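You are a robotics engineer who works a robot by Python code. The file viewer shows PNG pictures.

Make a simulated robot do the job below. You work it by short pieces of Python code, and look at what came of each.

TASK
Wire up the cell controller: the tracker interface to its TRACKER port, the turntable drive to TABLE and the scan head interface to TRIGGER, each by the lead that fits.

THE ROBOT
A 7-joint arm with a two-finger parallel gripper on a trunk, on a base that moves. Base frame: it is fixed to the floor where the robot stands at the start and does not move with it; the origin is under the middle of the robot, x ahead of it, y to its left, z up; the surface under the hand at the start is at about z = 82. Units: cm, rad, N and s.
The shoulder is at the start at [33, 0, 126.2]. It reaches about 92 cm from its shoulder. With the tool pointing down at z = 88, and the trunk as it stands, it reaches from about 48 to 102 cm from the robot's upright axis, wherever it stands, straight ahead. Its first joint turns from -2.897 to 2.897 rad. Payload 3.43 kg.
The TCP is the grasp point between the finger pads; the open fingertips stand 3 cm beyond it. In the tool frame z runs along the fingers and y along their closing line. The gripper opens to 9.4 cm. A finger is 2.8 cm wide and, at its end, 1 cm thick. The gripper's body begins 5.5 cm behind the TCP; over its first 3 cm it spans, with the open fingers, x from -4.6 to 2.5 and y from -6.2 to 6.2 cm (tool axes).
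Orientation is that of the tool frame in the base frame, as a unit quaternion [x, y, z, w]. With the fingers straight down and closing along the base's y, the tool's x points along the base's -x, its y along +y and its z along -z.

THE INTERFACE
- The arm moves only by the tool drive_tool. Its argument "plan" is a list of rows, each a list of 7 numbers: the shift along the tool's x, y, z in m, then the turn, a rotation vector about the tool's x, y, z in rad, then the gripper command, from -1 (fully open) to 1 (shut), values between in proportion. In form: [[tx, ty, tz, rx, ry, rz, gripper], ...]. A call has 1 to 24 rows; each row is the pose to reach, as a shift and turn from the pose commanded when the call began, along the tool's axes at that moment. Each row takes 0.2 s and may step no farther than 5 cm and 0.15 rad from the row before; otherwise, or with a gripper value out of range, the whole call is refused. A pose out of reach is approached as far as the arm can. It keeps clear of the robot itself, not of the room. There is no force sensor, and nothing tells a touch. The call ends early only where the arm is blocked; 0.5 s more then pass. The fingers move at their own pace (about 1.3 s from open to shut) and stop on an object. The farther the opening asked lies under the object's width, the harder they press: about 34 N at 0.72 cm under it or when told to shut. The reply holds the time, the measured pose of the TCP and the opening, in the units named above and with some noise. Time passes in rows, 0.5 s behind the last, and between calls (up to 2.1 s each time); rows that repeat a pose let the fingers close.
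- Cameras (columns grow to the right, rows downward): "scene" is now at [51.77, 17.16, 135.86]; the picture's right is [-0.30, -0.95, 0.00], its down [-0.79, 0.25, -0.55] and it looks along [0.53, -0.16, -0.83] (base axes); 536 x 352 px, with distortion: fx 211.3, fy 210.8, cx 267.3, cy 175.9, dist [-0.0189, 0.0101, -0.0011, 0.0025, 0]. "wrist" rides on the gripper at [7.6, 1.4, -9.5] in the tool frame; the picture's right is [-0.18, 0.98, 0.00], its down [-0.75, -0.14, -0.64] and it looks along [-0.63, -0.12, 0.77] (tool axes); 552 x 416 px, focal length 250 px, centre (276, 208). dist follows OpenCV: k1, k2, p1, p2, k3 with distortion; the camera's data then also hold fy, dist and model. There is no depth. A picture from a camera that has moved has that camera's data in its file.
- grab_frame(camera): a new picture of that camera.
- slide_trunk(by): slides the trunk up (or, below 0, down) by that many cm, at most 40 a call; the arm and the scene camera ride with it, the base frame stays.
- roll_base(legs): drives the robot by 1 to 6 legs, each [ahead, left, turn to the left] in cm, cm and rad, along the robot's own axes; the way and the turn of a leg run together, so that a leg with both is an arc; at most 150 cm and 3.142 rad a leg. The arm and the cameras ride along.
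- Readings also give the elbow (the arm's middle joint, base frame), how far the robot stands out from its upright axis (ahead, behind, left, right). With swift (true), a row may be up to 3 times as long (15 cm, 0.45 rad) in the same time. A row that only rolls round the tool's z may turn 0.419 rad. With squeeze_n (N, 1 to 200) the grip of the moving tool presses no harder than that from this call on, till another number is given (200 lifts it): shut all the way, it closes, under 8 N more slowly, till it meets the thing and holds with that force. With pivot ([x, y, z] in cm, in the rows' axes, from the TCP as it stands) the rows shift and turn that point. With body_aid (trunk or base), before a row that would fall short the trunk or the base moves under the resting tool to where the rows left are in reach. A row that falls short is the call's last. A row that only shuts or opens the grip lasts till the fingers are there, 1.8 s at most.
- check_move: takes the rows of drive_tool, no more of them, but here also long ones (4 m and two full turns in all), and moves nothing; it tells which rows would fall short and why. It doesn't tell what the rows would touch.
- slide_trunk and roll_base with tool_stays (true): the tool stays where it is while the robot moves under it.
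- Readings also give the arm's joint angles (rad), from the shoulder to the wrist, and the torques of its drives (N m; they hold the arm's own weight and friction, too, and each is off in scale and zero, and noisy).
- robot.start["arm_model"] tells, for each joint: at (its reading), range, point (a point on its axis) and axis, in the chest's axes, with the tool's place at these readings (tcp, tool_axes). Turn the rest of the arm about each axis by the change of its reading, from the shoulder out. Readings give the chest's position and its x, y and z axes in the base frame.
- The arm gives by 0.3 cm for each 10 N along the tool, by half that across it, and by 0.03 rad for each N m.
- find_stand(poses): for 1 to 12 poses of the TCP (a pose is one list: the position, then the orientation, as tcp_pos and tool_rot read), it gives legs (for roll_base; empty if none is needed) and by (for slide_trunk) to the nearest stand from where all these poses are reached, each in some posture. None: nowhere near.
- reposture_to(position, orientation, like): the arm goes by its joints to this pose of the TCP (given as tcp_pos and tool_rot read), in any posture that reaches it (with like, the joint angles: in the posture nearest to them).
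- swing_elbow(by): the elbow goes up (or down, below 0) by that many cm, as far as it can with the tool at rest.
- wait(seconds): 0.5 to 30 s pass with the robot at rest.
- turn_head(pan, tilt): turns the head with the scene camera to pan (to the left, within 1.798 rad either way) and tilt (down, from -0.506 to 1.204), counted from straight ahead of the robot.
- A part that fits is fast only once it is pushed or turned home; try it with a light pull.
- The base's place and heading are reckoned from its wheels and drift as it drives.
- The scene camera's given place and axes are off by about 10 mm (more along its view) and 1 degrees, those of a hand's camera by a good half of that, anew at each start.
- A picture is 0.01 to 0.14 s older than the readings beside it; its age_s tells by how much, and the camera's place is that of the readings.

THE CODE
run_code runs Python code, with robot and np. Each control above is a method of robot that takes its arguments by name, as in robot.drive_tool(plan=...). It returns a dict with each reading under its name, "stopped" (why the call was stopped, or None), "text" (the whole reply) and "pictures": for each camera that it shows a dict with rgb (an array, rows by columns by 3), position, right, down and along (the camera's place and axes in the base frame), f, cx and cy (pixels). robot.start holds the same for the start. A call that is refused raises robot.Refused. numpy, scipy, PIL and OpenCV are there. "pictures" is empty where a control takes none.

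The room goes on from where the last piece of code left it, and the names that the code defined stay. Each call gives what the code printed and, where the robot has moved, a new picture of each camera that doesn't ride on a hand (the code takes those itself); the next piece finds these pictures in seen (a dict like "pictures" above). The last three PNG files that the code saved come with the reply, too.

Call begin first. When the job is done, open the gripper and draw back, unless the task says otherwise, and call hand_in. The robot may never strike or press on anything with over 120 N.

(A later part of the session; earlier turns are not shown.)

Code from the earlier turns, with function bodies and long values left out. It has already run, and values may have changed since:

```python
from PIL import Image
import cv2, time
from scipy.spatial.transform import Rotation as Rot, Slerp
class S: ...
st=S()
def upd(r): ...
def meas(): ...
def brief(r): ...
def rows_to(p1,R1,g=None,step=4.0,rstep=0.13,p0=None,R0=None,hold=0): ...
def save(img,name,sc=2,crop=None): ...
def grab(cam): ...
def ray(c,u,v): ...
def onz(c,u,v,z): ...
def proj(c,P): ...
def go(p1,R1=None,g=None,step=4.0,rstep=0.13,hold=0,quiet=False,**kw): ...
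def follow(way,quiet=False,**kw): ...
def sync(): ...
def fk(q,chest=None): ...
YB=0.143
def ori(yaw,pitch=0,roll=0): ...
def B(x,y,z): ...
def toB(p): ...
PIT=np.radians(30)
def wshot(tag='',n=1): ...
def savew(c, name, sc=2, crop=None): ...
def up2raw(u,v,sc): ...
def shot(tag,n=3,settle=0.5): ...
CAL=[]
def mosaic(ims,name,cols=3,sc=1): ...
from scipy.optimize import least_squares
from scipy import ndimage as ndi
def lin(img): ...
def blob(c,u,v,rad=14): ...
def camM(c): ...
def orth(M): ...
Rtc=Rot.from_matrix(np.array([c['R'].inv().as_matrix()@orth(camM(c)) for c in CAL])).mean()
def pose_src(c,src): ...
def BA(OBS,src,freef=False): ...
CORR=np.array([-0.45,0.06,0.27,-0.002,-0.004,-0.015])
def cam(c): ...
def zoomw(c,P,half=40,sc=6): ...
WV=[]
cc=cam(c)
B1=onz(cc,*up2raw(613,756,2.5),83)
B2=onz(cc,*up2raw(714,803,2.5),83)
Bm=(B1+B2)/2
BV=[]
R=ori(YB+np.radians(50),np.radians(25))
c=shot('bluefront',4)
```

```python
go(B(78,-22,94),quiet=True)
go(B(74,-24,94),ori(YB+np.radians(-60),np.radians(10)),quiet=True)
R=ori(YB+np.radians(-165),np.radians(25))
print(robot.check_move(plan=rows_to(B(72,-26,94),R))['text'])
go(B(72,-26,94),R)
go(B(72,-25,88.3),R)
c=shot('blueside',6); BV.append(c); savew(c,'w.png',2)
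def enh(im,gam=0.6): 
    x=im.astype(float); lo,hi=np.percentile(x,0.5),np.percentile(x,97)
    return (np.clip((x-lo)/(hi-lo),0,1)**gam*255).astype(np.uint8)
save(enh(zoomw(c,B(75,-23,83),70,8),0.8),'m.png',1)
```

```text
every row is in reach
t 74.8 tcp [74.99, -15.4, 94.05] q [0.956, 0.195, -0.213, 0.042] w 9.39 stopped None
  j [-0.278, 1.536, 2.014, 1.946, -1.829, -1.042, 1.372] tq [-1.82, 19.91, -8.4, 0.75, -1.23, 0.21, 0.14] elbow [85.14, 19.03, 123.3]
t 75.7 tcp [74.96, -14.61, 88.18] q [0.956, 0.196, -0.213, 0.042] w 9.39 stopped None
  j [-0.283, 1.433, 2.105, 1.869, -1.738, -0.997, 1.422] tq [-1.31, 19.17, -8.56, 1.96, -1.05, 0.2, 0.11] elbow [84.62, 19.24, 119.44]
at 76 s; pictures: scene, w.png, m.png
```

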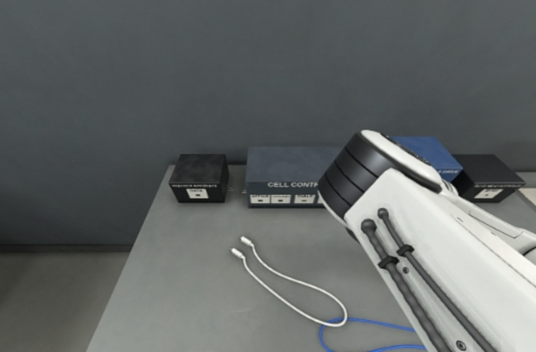

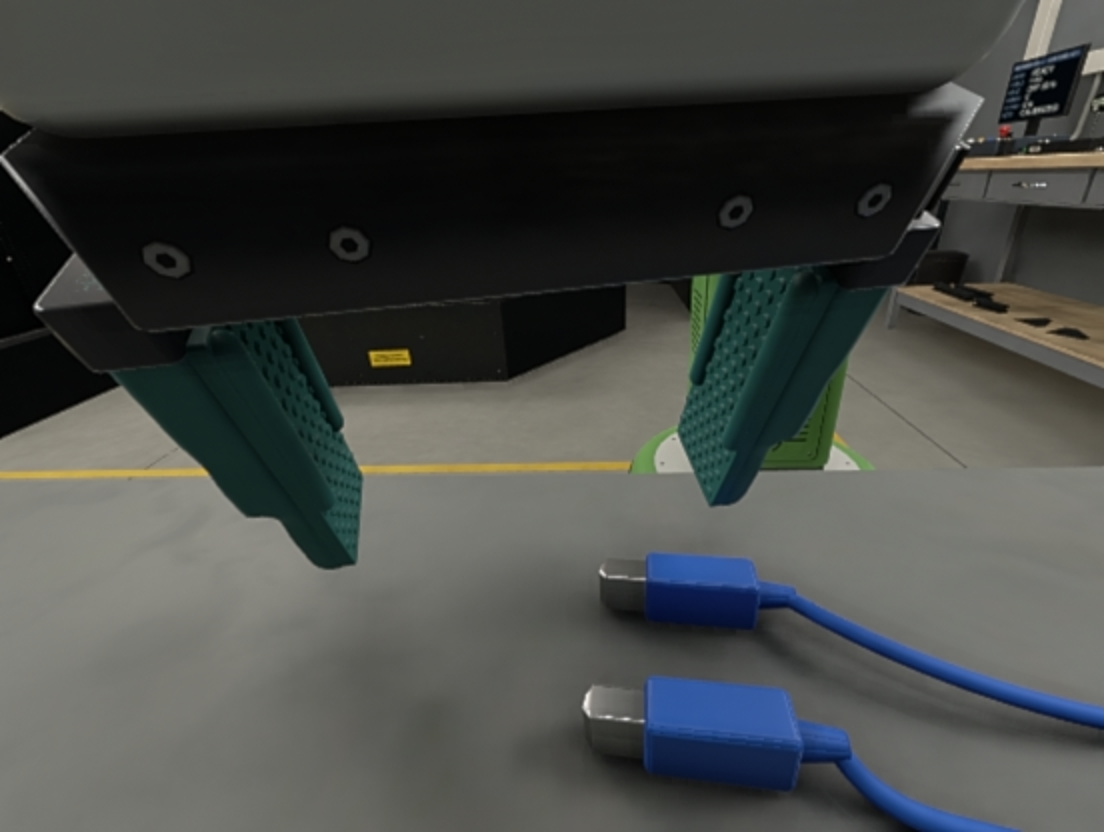

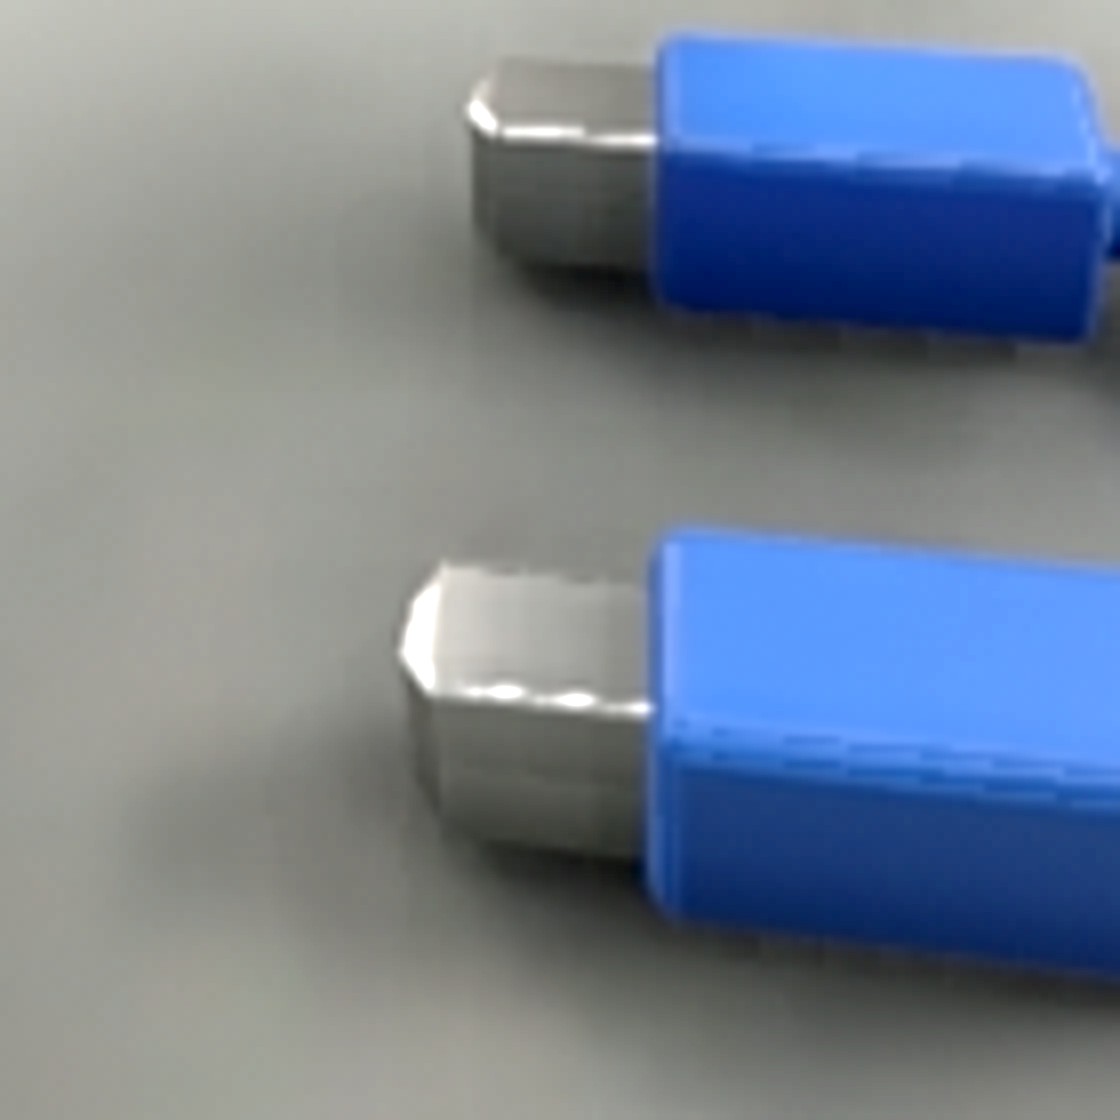

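```python
from scipy.spatial import ConvexHull
from matplotlib.path import Path if False else None
```

```text
Traceback (most recent call last):
  File "code16", line 3
    from matplotlib.path import Path if False else None
                                     ^^
SyntaxError: invalid syntax
at 76 s; pictures: none, as the robot has not moved
```

```python
from scipy.spatial import ConvexHull
import itertools
def cbox(x0,x1,w,h,b):
    V=[]
    for sx,x in ((-1,x0),(1,x1)):
        for sy in(-1,1):
            for sz in(-1,1):
                V+=[[x,sy*(w/2-b),sz*(h/2-b)],[x-sx*b,sy*w/2,sz*(h/2-b)],[x-sx*b,sy*(w/2-b),sz*h/2]]
    return np.array(V)
def ring(x,r,n=16): 
    a=np.arange(n)*2*np.pi/n; return np.stack([np.full(n,x),r*np.cos(a),r*np.sin(a)],1)
def rect(x,w,h): return np.array([[x,sy*w/2,sz*h/2] for sy in(-1,1) for sz in(-1,1)])
# plug frame: origin at the body's front face centre, x to the tip, y wide, z thin
def parts_box(d):
    L,W,H,l,w,h,sl=d
    return [cbox(-L,0,W,H,0.06),np.vstack([rect(0,w,h),rect(l-0.2,w,h),rect(l,w-0.25,max(h-0.3,0.15))]),np.vstack([ring(-L,0.38),ring(-L-sl,0.28)])]
def pj(c,X):
    Y=(X-c['position']); z=Y@c['along']
    return np.stack([c['cx']+c['f']*(Y@c['right'])/z,c['cy']+c['f']*(Y@c['down'])/z],-1)
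def inhull(eq,pts,m=0.0): return (pts@eq[:,:2].T+eq[:,2]).max(1)<m
def greenmask(img):
    x=ndi.gaussian_filter(img.astype(float),(0.8,0.8,0))
    return (x[...,1]-x[...,0]>0.3*x[...,1])&(x[...,1]>=x[...,2]-2)&(x[...,1]>18)
def edge_samples(c,partsW,use,rng=3.0,thr=3.0):
    if 'sm' not in c:
        c['sm']=ndi.gaussian_filter(c['rgb'].astype(float),(0.5,0.5,0)); c['gm']=ndi.binary_dilation(greenmask(c['rgb']),iterations=2)
    P2=[pj(c,V) for V in partsW]; Hs=[ConvexHull(p) for p in P2]; out=[]
    ss=np.arange(-rng-0.5,rng+0.51,0.25)
    for k in use:
        hv=Hs[k].vertices
        for i,j in zip(hv,np.roll(hv,-1)):
            a,b=P2[k][i],P2[k][j]; Ln=np.linalg.norm(b-a)
            if Ln<2.5: continue
            n=np.array([(b-a)[1],-(b-a)[0]])/Ln
            m=max(1,int(Ln/1.5))
            for t in (np.arange(m)+.5)/m:
                q=a+t*(b-a)
                if not(4<q[0]<c['rgb'].shape[1]-5 and 4<q[1]<c['rgb'].shape[0]-5): continue
                if c['gm'][int(q[1]+.5),int(q[0]+.5)]: continue
                if any(inhull(Hs[o].equations,q[None],1.2)[0] for o in range(len(P2)) if o!=k): continue
                pts=q+ss[:,None]*n
                prof=np.stack([ndi.map_coordinates(c['sm'][...,ch],[pts[:,1],pts[:,0]],order=1) for ch in range(3)],1)
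                g=np.linalg.norm(prof[4:]-prof[:-4],axis=1)/np.sqrt(3); sg=ss[2:-2]
                gi=np.argmax(g*np.exp(-sg**2/(2*(rng*1.0)**2)))
                if g[gi]<thr: continue
                wv=np.clip(g-0.6*g[gi],0,None)*(abs(sg-sg[gi])<=1.0)
                s0=(wv*sg).sum()/wv.sum()
                out.append((k,i,j,t,n,q+s0*n,min(1,g[gi]/12)))
    if not out: return None
    return dict(k=np.array([o[0] for o in out]),i=np.array([o[1] for o in out]),j=np.array([o[2] for o in out]),t=np.array([o[3] for o in out]),n=np.array([o[4] for o in out]),q=np.array([o[5] for o in out]),w=np.array([o[6] for o in out]))
def edge_res(c,partsW,E):
    if E is None: return np.zeros(0)
    off=np.cumsum([0]+[len(v) for v in partsW]); P=pj(c,np.vstack(partsW))
    a=P[off[E['k']]+E['i']]; b=P[off[E['k']]+E['j']]
    return (((a+E['t'][:,None]*(b-a))-E['q'])*E['n']).sum(1)*E['w']
def overlay(c,partsW,P,half=50,sc=6,extra=None,up=True):
    u,v=pj(c,np.array(P)[None])[0]; u=int(round(u));v=int(round(v))
    im=np.pad(c['rgb'],((300,300),(300,300),(0,0)))[v+300-half:v+300+half,u+300-half:u+300+half]
    im=np.array(Image.fromarray(np.ascontiguousarray(im)).resize((2*half*sc,2*half*sc),Image.BICUBIC))
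    for V in partsW:
        p=pj(c,V); q=(p-[u-half,v-half]+.5)*sc-.5
        try: q=q[ConvexHull(q).vertices]
        except Exception: pass
        cv2.polylines(im,[np.round(q*16).astype(np.int32)],True,(255,40,40),1,cv2.LINE_AA,4)
    for V in (extra or []):
        p=pj(c,np.atleast_2d(V)); q=(p-[u-half,v-half]+.5)*sc-.5
        if len(q)==1: cv2.drawMarker(im,tuple(np.round(q[0]).astype(int).tolist()),(0,255,0),cv2.MARKER_CROSS,10,1)
        else: cv2.polylines(im,[np.round(q*16).astype(np.int32)],True,(0,255,0),1,cv2.LINE_AA,4)
    return im[::-1,::-1] if up else im
def plugR(yaw,pitch,roll): return Rot.from_euler('ZYX',[yaw,-pitch,roll]).as_matrix()
def place(parts,x): 
    R=plugR(*x[3:6]); return [V@R.T+x[:3] for V in parts]
def fit_multi(views,poses,dims,pf,freedims=True,rngs=(5,4,3,2,2),use=(0,1,2),sig=0.07,angsig=None):
    cs=[cam(v) for v in views]; nP=len(poses); nd=len(dims)
    x=np.concatenate([np.ravel(poses),dims,np.zeros(3*len(cs))]); x0=x.copy()
    def unpack(x): return x[:6*nP].reshape(nP,6),x[6*nP:6*nP+nd],x[6*nP+nd:].reshape(-1,3)
    for rng in rngs:
        Ps,d,of=unpack(x)
        E=[[edge_samples(c,[V+of[vi] for V in place(pf(d),P)],use,rng) for P in Ps] for vi,c in enumerate(cs)]
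        def res(x):
            Ps,d,of=unpack(x); pp=pf(d); W=[place(pp,P) for P in Ps]
            r=[edge_res(c,[V+of[vi] for V in W[pi]],E[vi][pi]) for vi,c in enumerate(cs) for pi in range(nP)]
            return np.concatenate(r)
        def res2(x):
            Ps,d,of=unpack(x); r=res(x); r=np.sign(r)*np.sqrt(2*0.25*(np.sqrt(1+r*r/0.25)-1))
            ex=[of.ravel()/sig*1.0,(d-np.array(dims))*(1 if freedims else 1000)]
            if angsig is not None: ex.append(((Ps-np.array(poses))[:,3:]/np.array(angsig)).ravel())
            return np.concatenate([r]+ex)
        s=least_squares(res2,x,max_nfev=15); x=s.x
    Ps,d,of=unpack(x); r=res(x)
    print('rms',np.sqrt(np.mean(r**2)),len(r),'dims',d)
    for P in Ps: print('  B',toB(P[:3]),'ypr',np.degrees(P[3:]-[YB,0,0]))
    ims=[overlay(c,sum([[V+of[vi] for V in place(pf(d),P)] for P in Ps],[]),Ps[:,:3].mean(0)-1.2*plugR(*Ps[0,3:])[:,0],70,4) for vi,c in enumerate(cs)]
    return Ps,d,of,ims
dB=[2.8,1.55,1.2,1.25,1.15,0.8,1.0]
ps=[list(B(75.7,-22.4,82.7))+[YB-np.pi/2,0,np.pi/2],list(B(71.6,-22.2,82.7))+[YB-np.pi/2,0,np.pi/2]]
PB,dB,of,ims=fit_multi(BV,ps,dB,parts_box,rngs=(8,6,4,3,2,2))
print(of); mosaic(ims,'m.png',3)
```

```text
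rms 0.5481061933417516 1434 dims [2.907 1.681 1.126 1.339 1.374 0.613 1.001]
  B [ 75.766 -22.509  82.727] ypr [-94.162  -1.654  89.432]
  B [ 71.692 -22.224  82.693] ypr [-94.843  -0.685  87.472]
[[-0.01   0.101  0.076]
 [ 0.013 -0.105 -0.065]
 [ 0.053  0.039 -0.072]
 [-0.048  0.002 -0.029]
 [ 0.017 -0.066  0.082]
 [-0.026  0.028  0.009]]
at 76 s; pictures: m.png
```

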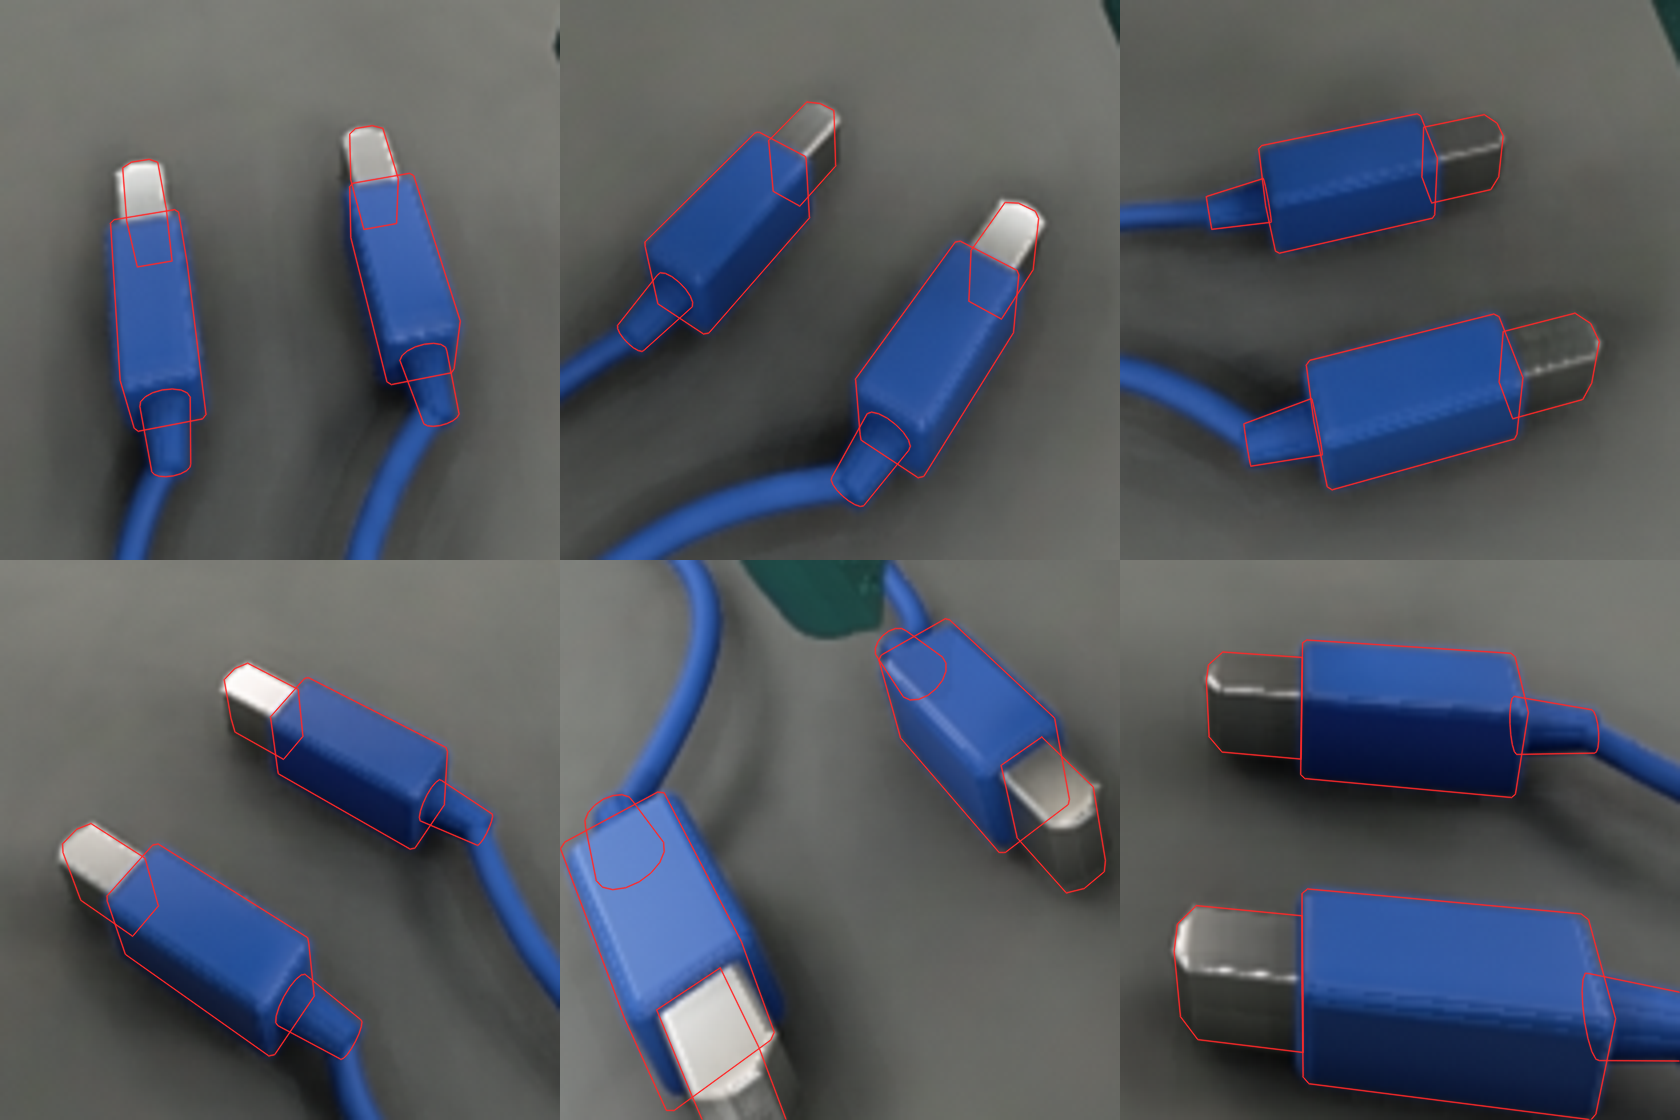

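```python
go(B(72,-25,98),quiet=True)
go(B(88,-20,98),ori(YB+np.radians(-80),np.radians(10)),quiet=True)
go(B(96,-22,94),ori(YB,PIT),quiet=True)
PORT=dict(TRK=B(108.57,15.02,86.25),TAB=B(108.7,7.96,86.25),TRG=B(108.9,-5.05,86.35),ENC=B(110.3,-25.2,86.4))
SV={}
def survey(nm):
    SV.setdefault(nm,[])
    for off,yw,pt in [((-6,0,2.3),0,32),((-7,1.5,3.5),-18,25),((-7,-1.5,2.0),18,35)]:
        tgt=PORT[nm]+B(*off); R=ori(YB+np.radians(yw),np.radians(pt))
        tx=robot.check_move(plan=rows_to(tgt,R))['text']
        if 'every row' not in tx: print(nm,off,tx); continue
        go(tgt,R,quiet=True); SV[nm].append(shot(nm,3))
    go(PORT[nm]+B(-10,0,6),ori(YB,PIT),quiet=True)
for nm in ['ENC','TRG','TAB','TRK']: survey(nm)
def rectify(c,P,yaw=YB,half=4.0,ppc=60):
    cc=cam(c) if 'tcp' in c else c; n=int(2*half*ppc); a=(np.arange(n)+.5)/ppc-half
    t=np.array([-np.sin(yaw),np.cos(yaw),0])
    X=P[None,None]-a[None,:,None]*t-a[:,None,None]*np.array([0,0,1.])
    uv=pj(cc,X).astype(np.float32)
    return cv2.remap(c['rgb'],uv[...,0],uv[...,1],cv2.INTER_CUBIC)
mosaic([rectify(SV[nm][k],PORT[nm],ppc=50) for k in range(3) for nm in ['TRK','TAB','TRG','ENC']],'m.png',4)
brief(st.last)
```

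```text
TAB (-7, 1.5, 3.5) would fall short: row 1, 2, 3 (row 1: the arm would meet the robot's body; short by 0.7 cm and 0.105 rad; another posture of the arm reaches the last pose; with body_aid the robot looks for a place from which the rows are in reach)
TRK (-6, 0, 2.3) would fall short: row 1, 2, 3 (row 1: the arm would meet the robot's body; short by 1.8 cm and 0.0 rad; another posture of the arm reaches the last pose; with body_aid the robot looks for a place from which the rows are in reach)
TRK (-7, 1.5, 3.5) would fall short: row 1, 2, 3 (row 1: the arm would meet the robot's body; short by 3.1 cm and 0.105 rad; another posture of the arm reaches the last pose; with body_aid the robot looks for a place from which the rows are in reach)
Traceback (most recent call last):
  File "code18", line 22, in <module>
    mosaic([rectify(SV[nm][k],PORT[nm],ppc=50) for k in range(3) for nm in ['TRK','TAB','TRG','ENC']],'m.png',4)
                    ~~~~~~^^^
IndexError: list index out of range
at 103 s; pictures: scene
```

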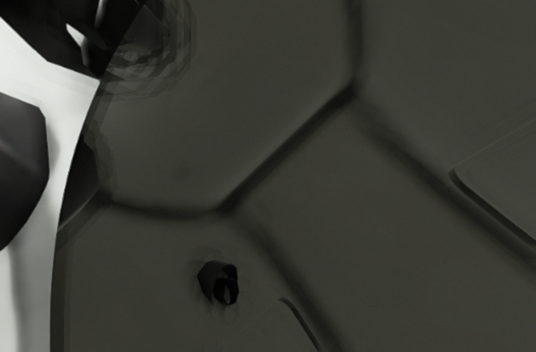

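```python
print(st.last['text'])
print(toB(st.p),toB(meas()[0]))
f=fk(np.array(st.last['joint angles'])); print(np.array([toB(x) for x in f[2]]))
print('head cam',toB(seen['scene']['position']))
for nm in SV:
    for c in SV[nm]: print(nm,c['q'],toB(c['tcp']))
mosaic([rectify(c,PORT[nm],ppc=50) for nm in ['TRK','TAB','TRG','ENC'] for c in SV[nm]],'m.png',3)
```

```text
t: 103.2
tcp_pos: [97.85, 27.59, 87.86]
tool_rot: [-0.24, 0.921, 0.075, 0.297]
width: 9.39
joint angles: [-0.712, 1.878, 2.461, 1.838, -0.721, -0.716, -2.075]
joint torques: [-1.32, 23.27, -5.18, -3.2, -0.18, -0.19, 0.11]
elbow: [75.62, 32.89, 133.69]
out of reach, approached as far as the arm can: row 2 (row 2: the arm would meet the robot's body; short by 1.0 cm and 0.07 rad)
joints allow a turn about the tool's z of: [5.236, 0.0]
trunk travel left (down, up): [-44.4, 16.6]
robot x, y, heading: [16.93, 2.56, 0.144]
stands out: [88.1, 45.0, 30.7, 30.8]
chest position: [50.06, 7.13, 125.19]
chest axes: [[0.9899, 0.1416, -0.0002], [-0.1416, 0.9899, -0.0001], [0.0002, 0.0002, 1.0]]
head pan, tilt: [0.0, 0.801]
[98.57 15.02 92.25] [100.783  13.363  87.86 ]
[[ 50.547  -0.095 135.22 ]
 [ 50.545  -0.095 125.22 ]
 [ 58.592   6.834 128.583]
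 [ 79.551  21.767 133.657]
 [ 86.716  18.688 125.651]
 [ 89.764   9.299 104.561]
 [ 93.593  10.723  98.877]]
head cam [ 70.842  19.362 136.38 ]
ENC [-0.138  1.566  2.044  1.452 -0.993 -1.04  -1.616] [104.4   -25.438  88.99 ]
ENC [-0.251  1.632  2.058  1.513 -1.208 -0.864 -1.171] [103.254 -23.859  90.14 ]
ENC [-0.019  1.573  2.044  1.401 -1.011 -1.248 -1.936] [103.335 -26.729  88.47 ]
TRG [-0.588  1.712  2.168  1.801 -0.874 -0.853 -1.616] [102.649  -5.111  88.29 ]
TRG [-0.665  1.792  2.224  1.754 -1.227 -0.595 -1.016] [101.663  -3.544  89.77 ]
TRG [-0.532  1.63   2.08   1.808 -0.836 -1.169 -1.894] [101.771  -6.439  88.48 ]
TAB [-0.714  1.874  2.398  1.791 -0.845 -0.517 -1.635] [102.512   7.831  88.56 ]
TAB [-0.712  1.794  2.274  1.857 -0.799 -0.88  -1.909] [101.689   6.323  88.32 ]
TRK [-0.707  1.77   2.396  1.752 -0.733 -0.855 -2.108] [102.459  13.213  85.94 ]
at 103 s; pictures: m.png
```

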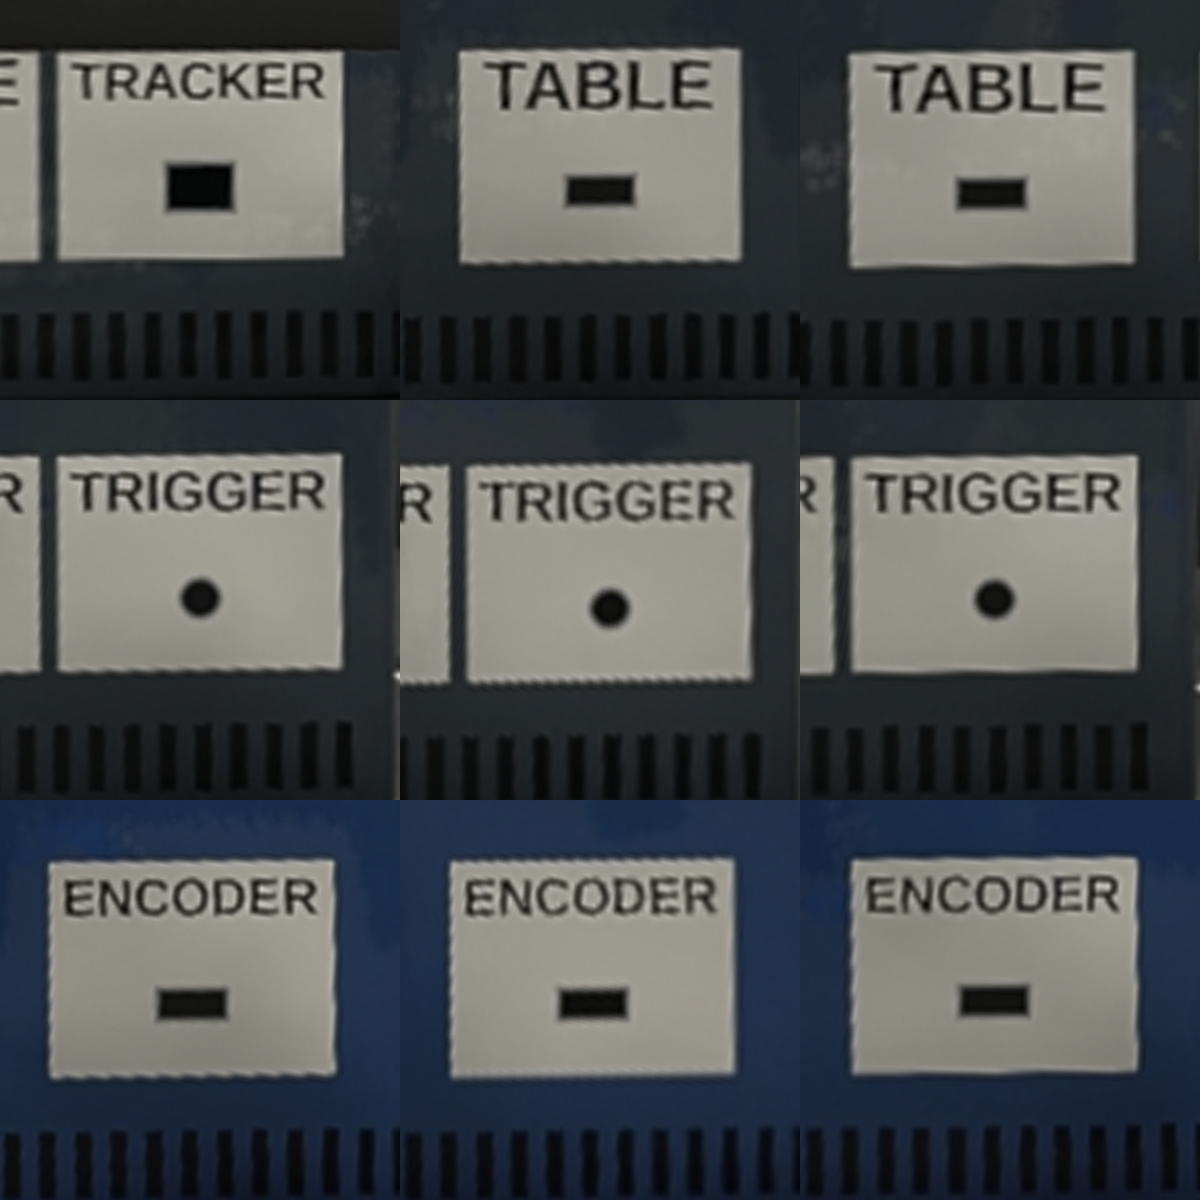

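```python
class Halt(Exception): pass
def follow(way,quiet=False,check=True,**kw):
    r=None
    while way:
        chunk,way=way[:24],way[24:]
        rows=[[float(x) for x in list(st.R.inv().apply(p-st.p)/100)+list((st.R.inv()*R).as_rotvec())+[st.g]] for p,R in chunk]
        if check:
            tx=robot.check_move(plan=rows)['text']
            if 'every row is in reach' not in tx: raise Halt('check: '+tx)
        r=upd(robot.drive_tool(plan=rows,**kw))
        st.p,st.R=chunk[-1][0].copy(),chunk[-1][1]
        if r['stopped'] or 'out of reach' in r['text']:
            print(r['text']); sync(); raise Halt('stopped or short')
    if not quiet: brief(r)
    return r
def brief(r):
    p,R=meas()
    print('t',r.get('t'),'B',toB(p),'err',toB(p-st.p),'rerr',(R*st.R.inv()).as_rotvec(),'w',r.get('width'),'| j',r.get('joint angles'),'elb',toB(r['elbow']).round(0))
r=upd(robot.swing_elbow(by=-16)); sync(); print(r['text'])
go(B(96,14,94),ori(YB,PIT))
```

```text
t: 103.6
tcp_pos: [97.85, 27.6, 87.85]
tool_rot: [-0.24, 0.921, 0.075, 0.297]
width: 9.39
joint angles: [-0.712, 1.878, 2.461, 1.838, -0.721, -0.716, -2.075]
joint torques: [-1.21, 22.78, -5.68, -3.49, -0.02, -0.14, 0.23]
elbow: [75.41, 32.79, 133.64]
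out of reach, approached as far as the arm can: row 1
trunk travel left (down, up): [-44.4, 16.6]
robot x, y, heading: [16.93, 2.56, 0.144]
stands out: [88.1, 45.0, 30.7, 30.8]
chest position: [50.06, 7.12, 125.19]
chest axes: [[0.9899, 0.1416, -0.0002], [-0.1416, 0.9899, -0.0001], [0.0002, 0.0001, 1.0]]
head pan, tilt: [0.0, 0.801]
Traceback (most recent call last):
  File "code20", line 21, in <module>
    go(B(96,14,94),ori(YB,PIT))
    ~~^^^^^^^^^^^^^^^^^^^^^^^^^
  File "code3", line 11, in go
    return follow(way,quiet=quiet,**kw)
  File "code20", line 10, in follow
    if 'every row is in reach' not in tx: raise Halt('check: '+tx)
                                          ^^^^^^^^^^^^^^^^^^^^^^^^
Halt: check: would fall short: row 1, 2, 3 (row 1: the arm would meet the robot's body; short by 2.7 cm and 0.122 rad; another posture of the arm reaches the last pose; with body_aid the robot looks for a place from which the rows are in reach)
at 104 s; pictures: scene
```

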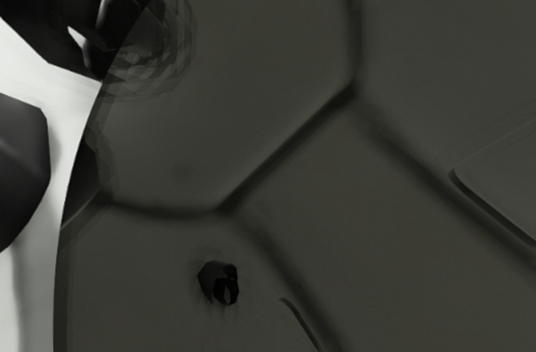

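```python
for tgt,R in [(B(100,0,90),st.R),(B(100,-10,91),ori(YB,PIT)),(B(98,-15,92),ori(YB,PIT))]:
    print(robot.check_move(plan=rows_to(tgt,R))['text'])
go(B(99.5,-12,91),ori(YB,PIT))
r=upd(robot.swing_elbow(by=-16)); sync(); print(r['text'])
```

```text
every row is in reach
every row is in reach
every row is in reach
t 105.5 B [ 99.316 -11.845  91.24 ] err [-0.184  0.155  0.24 ] rerr [ 0.002  0.001 -0.004] w 9.39 | j [-0.456, 1.766, 2.129, 1.878, -0.969, -0.969, -1.717] elb [ 85.  13. 131.]
t: 106.9
tcp_pos: [100.01, 2.42, 91.23]
tool_rot: [-0.066, 0.964, 0.019, 0.257]
width: 9.39
joint angles: [-0.688, 1.325, 1.726, 1.908, -0.782, -1.358, -1.314]
joint torques: [-0.98, 20.31, -9.56, 1.21, -0.32, 0.37, 0.09]
elbow: [77.06, 30.88, 115.19]
trunk travel left (down, up): [-44.4, 16.6]
robot x, y, heading: [16.93, 2.56, 0.144]
stands out: [84.4, 45.0, 30.7, 30.8]
chest position: [50.03, 7.02, 124.81]
chest axes: [[0.9899, 0.1415, -0.0002], [-0.1415, 0.9899, 0.0], [0.0002, 0.0, 1.0]]
head pan, tilt: [0.0, 0.801]
at 107 s; pictures: scene
```

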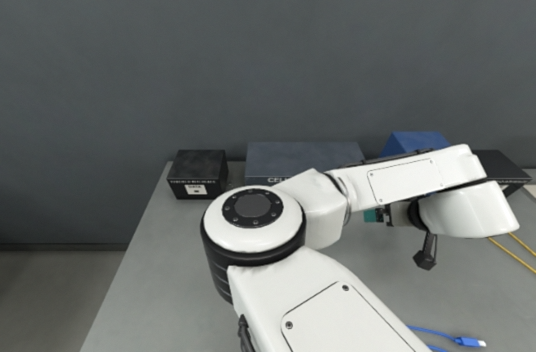

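```python
def elbow_fix(maxrel=-6,to=-12):
    rel=st.last['elbow'][2]-st.last['chest position'][2]
    if rel>maxrel:
        r=upd(robot.swing_elbow(by=float(to-rel))); print('elbow',r['elbow'])
go(B(97,15,93),ori(YB,PIT)); elbow_fix()
SV['TRK']=[]; survey('TRK'); elbow_fix()
go(B(96,39,94),ori(YB,PIT))
c=shot('DAT'); savew(c,'w.png',2)
```

```text
t 108.7 B [97.059 15.072 92.85 ] err [ 0.059  0.072 -0.15 ] rerr [ 0.001  0.001 -0.006] w 9.39 | j [-1.36, 1.445, 1.805, 1.925, -1.023, -0.981, -0.728] elb [ 62.  35. 119.]
elbow [54.2, 42.36, 112.65]
t 118.3 B [96.083 39.237 93.45 ] err [ 0.083  0.237 -0.55 ] rerr [-0.001 -0.002 -0.   ] w 9.39 | j [-1.602, 1.279, 1.6, 1.388, -1.408, -0.976, 0.239] elb [ 53.  35. 114.]
at 119 s; pictures: scene, w.png
```

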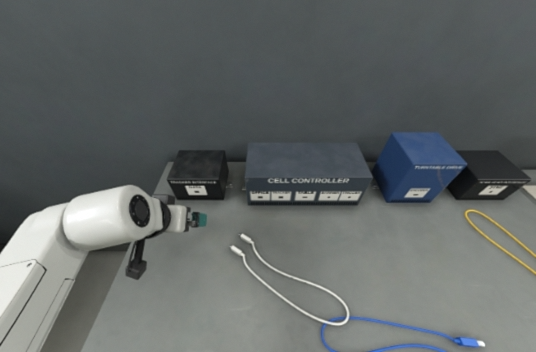

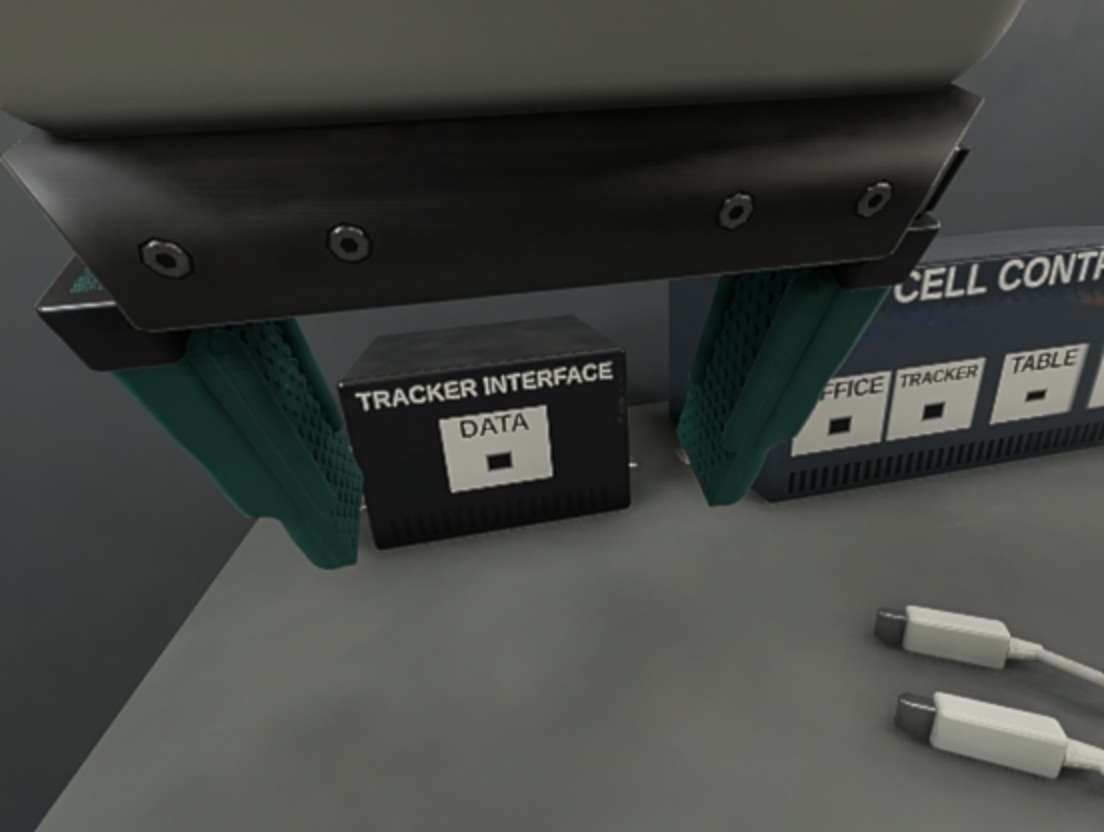

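```python
cc=cam(c)
o,d=ray(cc,*up2raw(499,461,2)); PORT['DAT']=o+d*(110.3-toB(o)[0])/toB(d)[0]; print(toB(PORT['DAT']), toB(onz(cc,*up2raw(376,548,2),81.9)),toB(onz(cc,*up2raw(630,507,2),81.9)))
WV.append(c)
TTC=np.array([7.57,1.45,-9.47])
def toolpose(c):
    M=orth(camM(c)); R=Rot.from_matrix(M)*Rtc.inv()
    return np.array(c['position'])-R.apply(TTC),R
def fingers(c,w=None):
    p,R=toolpose(c); w=c['w'] if w is None else w
    return [p+R.apply(np.array([[x,s*(w/2+y),z] for x in(-1.4,1.4) for y in(0,1) for z in (0,3)])) for s in(-1,1)]
save(overlay(cc,fingers(c),toolpose(c)[0],150,4),'m.png',1)
survey('DAT'); elbow_fix()
mosaic([rectify(c,PORT[nm],ppc=50) for nm in ['TRK','DAT'] for c in SV[nm]],'m2.png',3)
```

```text
[110.3    39.944  86.172] [110.276  47.399  81.9  ] [110.428  32.502  81.9  ]
at 125 s; pictures: scene, m.png, m2.png
```

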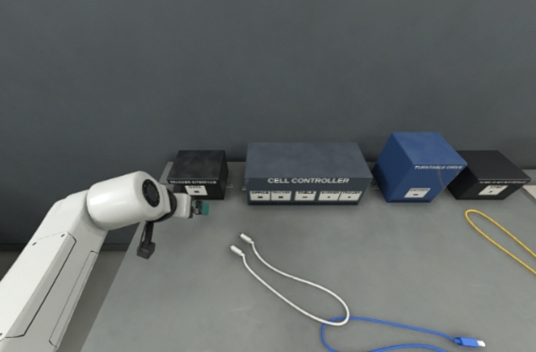

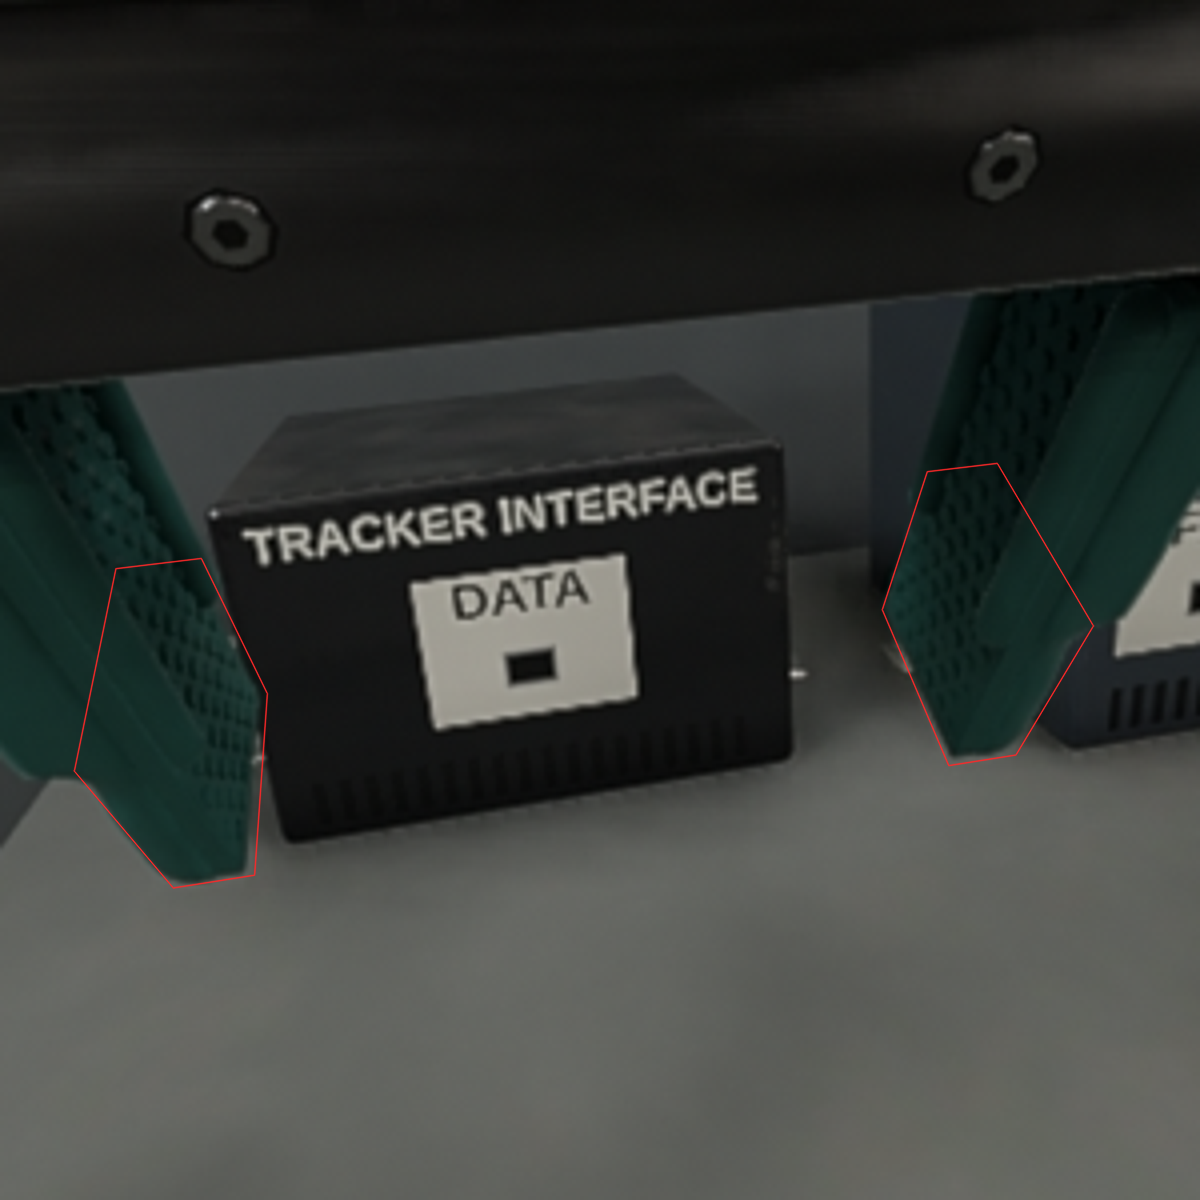

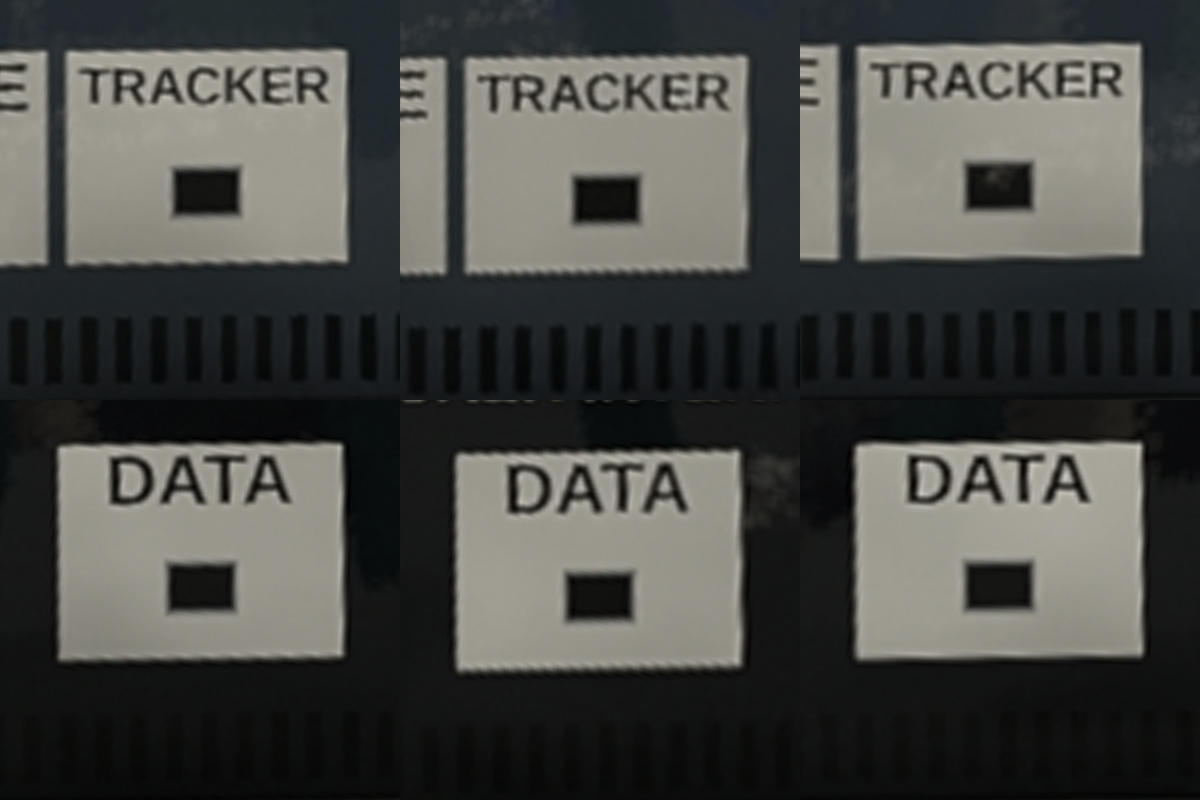

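```python
BODY=np.zeros((416,552),np.uint8)
poly=np.array([up2raw(u,v,2.5) for u,v in [(0,0),(1380,0),(1380,10),(1240,110),(1235,200),(1190,290),(1150,375),(1040,375),(1040,340),(240,425),(235,475),(110,478),(30,390),(0,220)]])
cv2.fillPoly(BODY,[np.round(poly).astype(np.int32)],1); BODY=BODY>0
def prep(c):
    if 'sm' not in c:
        c['sm']=ndi.gaussian_filter(c['rgb'].astype(float),(0.5,0.5,0)); c['gm']=ndi.binary_dilation(greenmask(c['rgb']),iterations=2)
    if 'gm2' not in c:
        g=ndi.binary_fill_holes(ndi.binary_closing(greenmask(c['rgb']),iterations=2))
        c['gm2']=ndi.binary_dilation(g,iterations=4)|BODY
def label_segs(lab,port=None):
    w,top,bot=lab
    S=[((-w/2,top),(w/2,top)),((w/2,top),(w/2,-bot)),((w/2,-bot),(-w/2,-bot)),((-w/2,-bot),(-w/2,top))]
    if port is not None:
        a,b=port[0]/2,port[1]/2
        S+=[((a,b),(-a,b)),((a,-b),(a,b)),((-a,-b),(a,-b)),((-a,b),(-a,-b))]
    return np.array(S)
def face3(P,yaw,uv):
    t=np.array([-np.sin(yaw),np.cos(yaw),0]); uv=np.asarray(uv)
    return P+uv[...,:1]*t+uv[...,1:]*np.array([0,0,1.])
def label_samples(c,P,yaw,segs,rng,excl=None):
    prep(c); g=c['sm'].mean(2); out=[]; ss=np.arange(-rng-0.5,rng+0.51,0.25)
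    X=face3(P,yaw,segs)
    if ((X-c['position'])@c['along']).min()<3: return None
    A=pj(c,X); ctr=pj(c,P[None])[0]
    for k,(a,b) in enumerate(A):
        Ln=np.linalg.norm(b-a); n=np.array([(b-a)[1],-(b-a)[0]])/Ln
        if n@((a+b)/2-ctr)<0: n=-n
        if k>=4: n=-n      # n points to the dark side
        m=int(Ln/2)
        for t in (np.arange(m)+.5)/max(m,1):
            if min(t,1-t)*Ln<2: continue
            q=a+t*(b-a)
            if not(5<q[0]<546 and 5<q[1]<410) or c['gm2'][int(q[1]+.5),int(q[0]+.5)]: continue
            if excl is not None and any(inhull(e,q[None],3)[0] for e in excl): continue
            pts=q+ss[:,None]*n; prof=ndi.map_coordinates(g,[pts[:,1],pts[:,0]],order=1)
            gr=prof[:-4]-prof[4:]; sg=ss[2:-2]; gi=np.argmax(gr*np.exp(-sg**2/(2*rng**2*2)))
            if gr[gi]<15: continue
            wv=np.clip(gr-0.4*gr[gi],0,None)*(abs(sg-sg[gi])<=1.25); s0=(wv*sg).sum()/wv.sum()
            out.append((k,t,n,q+s0*n))
    if len(out)<8: return None
    return dict(k=np.array([o[0] for o in out]),t=np.array([o[1] for o in out]),n=np.array([o[2] for o in out]),q=np.array([o[3] for o in out]))
def label_res(c,P,yaw,segs,E):
    A=pj(c,face3(P,yaw,segs)); a=A[E['k'],0]; b=A[E['k'],1]
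    return ((a+E['t'][:,None]*(b-a)-E['q'])*E['n']).sum(1)
def rob(r,s=0.4): return np.sign(r)*np.sqrt(2*s*s*(np.sqrt(1+r*r/(s*s))-1))
PORT['OFF']=B(108.46,21.05,86.25); PORT['BAR']=B(108.8,0.93,86.3)
PSZ=dict(TRK=0,OFF=0,DAT=0,TAB=1,ENC=1)
names=['OFF','TRK','TAB','BAR','TRG','ENC','DAT']
views=CAL+[c for nm in SV for c in SV[nm]]+[WV[-1]]
base=[cam(v) for v in views]
for b in base: prep(b)
def camx(v,corr,dn,b):
    M=orth(camM(v)); p=np.array(v['position'])+M@corr[:3]+dn[:3]; M=Rot.from_rotvec(dn[3:]).as_matrix()@M@Rot.from_rotvec(corr[3:6]).as_matrix()
    d=dict(b); d.update(position=p,right=M[:,0],down=M[:,1],along=M[:,2]); return d
NG=6+1+3+4+3*7
x=np.concatenate([CORR,[YB+0.012],[5.7,2.8,1.45],[1.38,1.0,1.4,0.62],np.concatenate([PORT[n] for n in names]),np.zeros(6*len(views))])
def segs_of(x,nm): return label_segs(x[7:10],x[10+2*PSZ[nm]:12+2*PSZ[nm]] if nm in PSZ else None)
from scipy.sparse import lil_matrix
for rng in (4,2.5,2):
    EE=[]
    for vi,v in enumerate(views):
        c=camx(v,x[:6],x[NG+6*vi:NG+6*vi+6],base[vi]); l=[]
        for ni,nm in enumerate(names):
            E=label_samples(c,x[14+3*ni:17+3*ni],x[6],segs_of(x,nm),rng)
            if E is not None: l.append((ni,nm,E))
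        EE.append(l)
    def res(x,raw=False):
        out=[]
        for vi,v in enumerate(views):
            dn=x[NG+6*vi:NG+6*vi+6]; c=camx(v,x[:6],dn,base[vi])
            r=np.concatenate([label_res(c,x[14+3*ni:17+3*ni],x[6],segs_of(x,nm),E) for ni,nm,E in EE[vi]])
            out.append(r if raw else np.concatenate([rob(r)/0.6,dn[:3]/0.07,dn[3:]/0.002]))
        return out
    ls=[len(r) for r in res(x)]; J=lil_matrix((sum(ls),len(x)),dtype=int); o=0
    for vi,n in enumerate(ls): J[o:o+n,:NG]=1; J[o:o+n,NG+6*vi:NG+6*vi+6]=1; o+=n
    s=least_squares(lambda x:np.concatenate(res(x)),x,jac_sparsity=J,x_scale='jac',max_nfev=12,tr_options=dict(atol=1e-10,btol=1e-10)); x=s.x
    print(rng,'rms',np.sqrt(np.mean(np.concatenate(res(x,True))**2)),'corr',x[:6].round(4).tolist(),'yaw',x[6],'lab',x[7:14])
for ni,nm in enumerate(names): print(nm,toB(x[14+3*ni:17+3*ni]))
dn=x[NG:].reshape(-1,6); print(dn.std(0).round(4).tolist())
XCAL=x.copy()
```

```text
4 rms 0.6026539707370625 corr [-0.3337, 0.0175, 0.2703, -0.006, -0.0061, -0.0106] yaw 0.1588156292189179 lab [5.646 2.829 1.418 1.314 0.916 1.339 0.568]
2.5 rms 0.11454795926480561 corr [-0.334, -0.0404, 0.2852, -0.0056, -0.0061, -0.0103] yaw 0.15865436243078884 lab [5.645 2.833 1.42  1.307 0.911 1.335 0.567]
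2 rms 0.11371559209805823 corr [-0.3338, -0.0408, 0.2862, -0.0055, -0.0061, -0.0102] yaw 0.1586313532969966 lab [5.645 2.833 1.42  1.306 0.911 1.335 0.567]
OFF [108.405  21.046  86.388]
TRK [108.499  15.032  86.389]
TAB [108.614   8.027  86.389]
BAR [108.73    1.025  86.387]
TRG [108.82   -4.966  86.389]
ENC [110.148 -24.963  86.392]
DAT [110.106  40.057  86.395]
[0.0747, 0.0557, 0.0481, 0.0008, 0.0008, 0.0007]
at 125 s; pictures: none, as the robot has not moved
```

```python
CORR=XCAL[:6].copy(); YF=XCAL[6]; LAB=XCAL[7:10].copy(); PS=dict(TRK=XCAL[10:12],OFF=XCAL[10:12],DAT=XCAL[10:12],TAB=XCAL[12:14],ENC=XCAL[12:14])
for ni,nm in enumerate(names): PORT[nm]=XCAL[14+3*ni:17+3*ni].copy()
def parts_blue(d): return parts_box([d[0],d[1],d[2],d[3],1.17,0.78,d[4]])
PB,dB,of,ims=fit_multi(BV,PB,[2.9,1.6,1.2,1.3,1.0],parts_blue,rngs=(3,2,1.5,1.5),use=(0,1,2))
mosaic(ims,'m.png',3)
dW=[2.8,1.5,0.85,0.9,1.2,0.45,1.0]
ps=[list(B(98.2,25.75,82.65))+[YB+np.radians(56),0,np.pi/2],list(B(94.8,27.95,82.65))+[YB+np.radians(59),0,np.pi/2]]
PW,dW,of,ims=fit_multi(WV,ps,dW,parts_box,rngs=(6,4,3,2,1.5))
print(of); mosaic(ims,'m2.png',2)
```

```text
rms 0.33856199640566265 1440 dims [2.913 1.518 1.233 1.339 0.999]
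  B [ 75.802 -22.504  82.684] ypr [-94.364  -1.38   90.745]
  B [ 71.762 -22.195  82.682] ypr [-94.748  -0.461  90.268]
rms 0.3052442249390355 790 dims [2.929 1.484 0.867 0.958 0.456 0.394 1.018]
  B [97.932 25.817 82.72 ] ypr [57.805 -0.628 90.012]
  B [94.527 27.96  82.748] ypr [58.182  0.375 89.912]
[[-0.021 -0.027  0.007]
 [ 0.057  0.021  0.043]
 [ 0.063  0.048  0.026]
 [-0.099 -0.042 -0.075]]
at 125 s; pictures: m.png, m2.png
```

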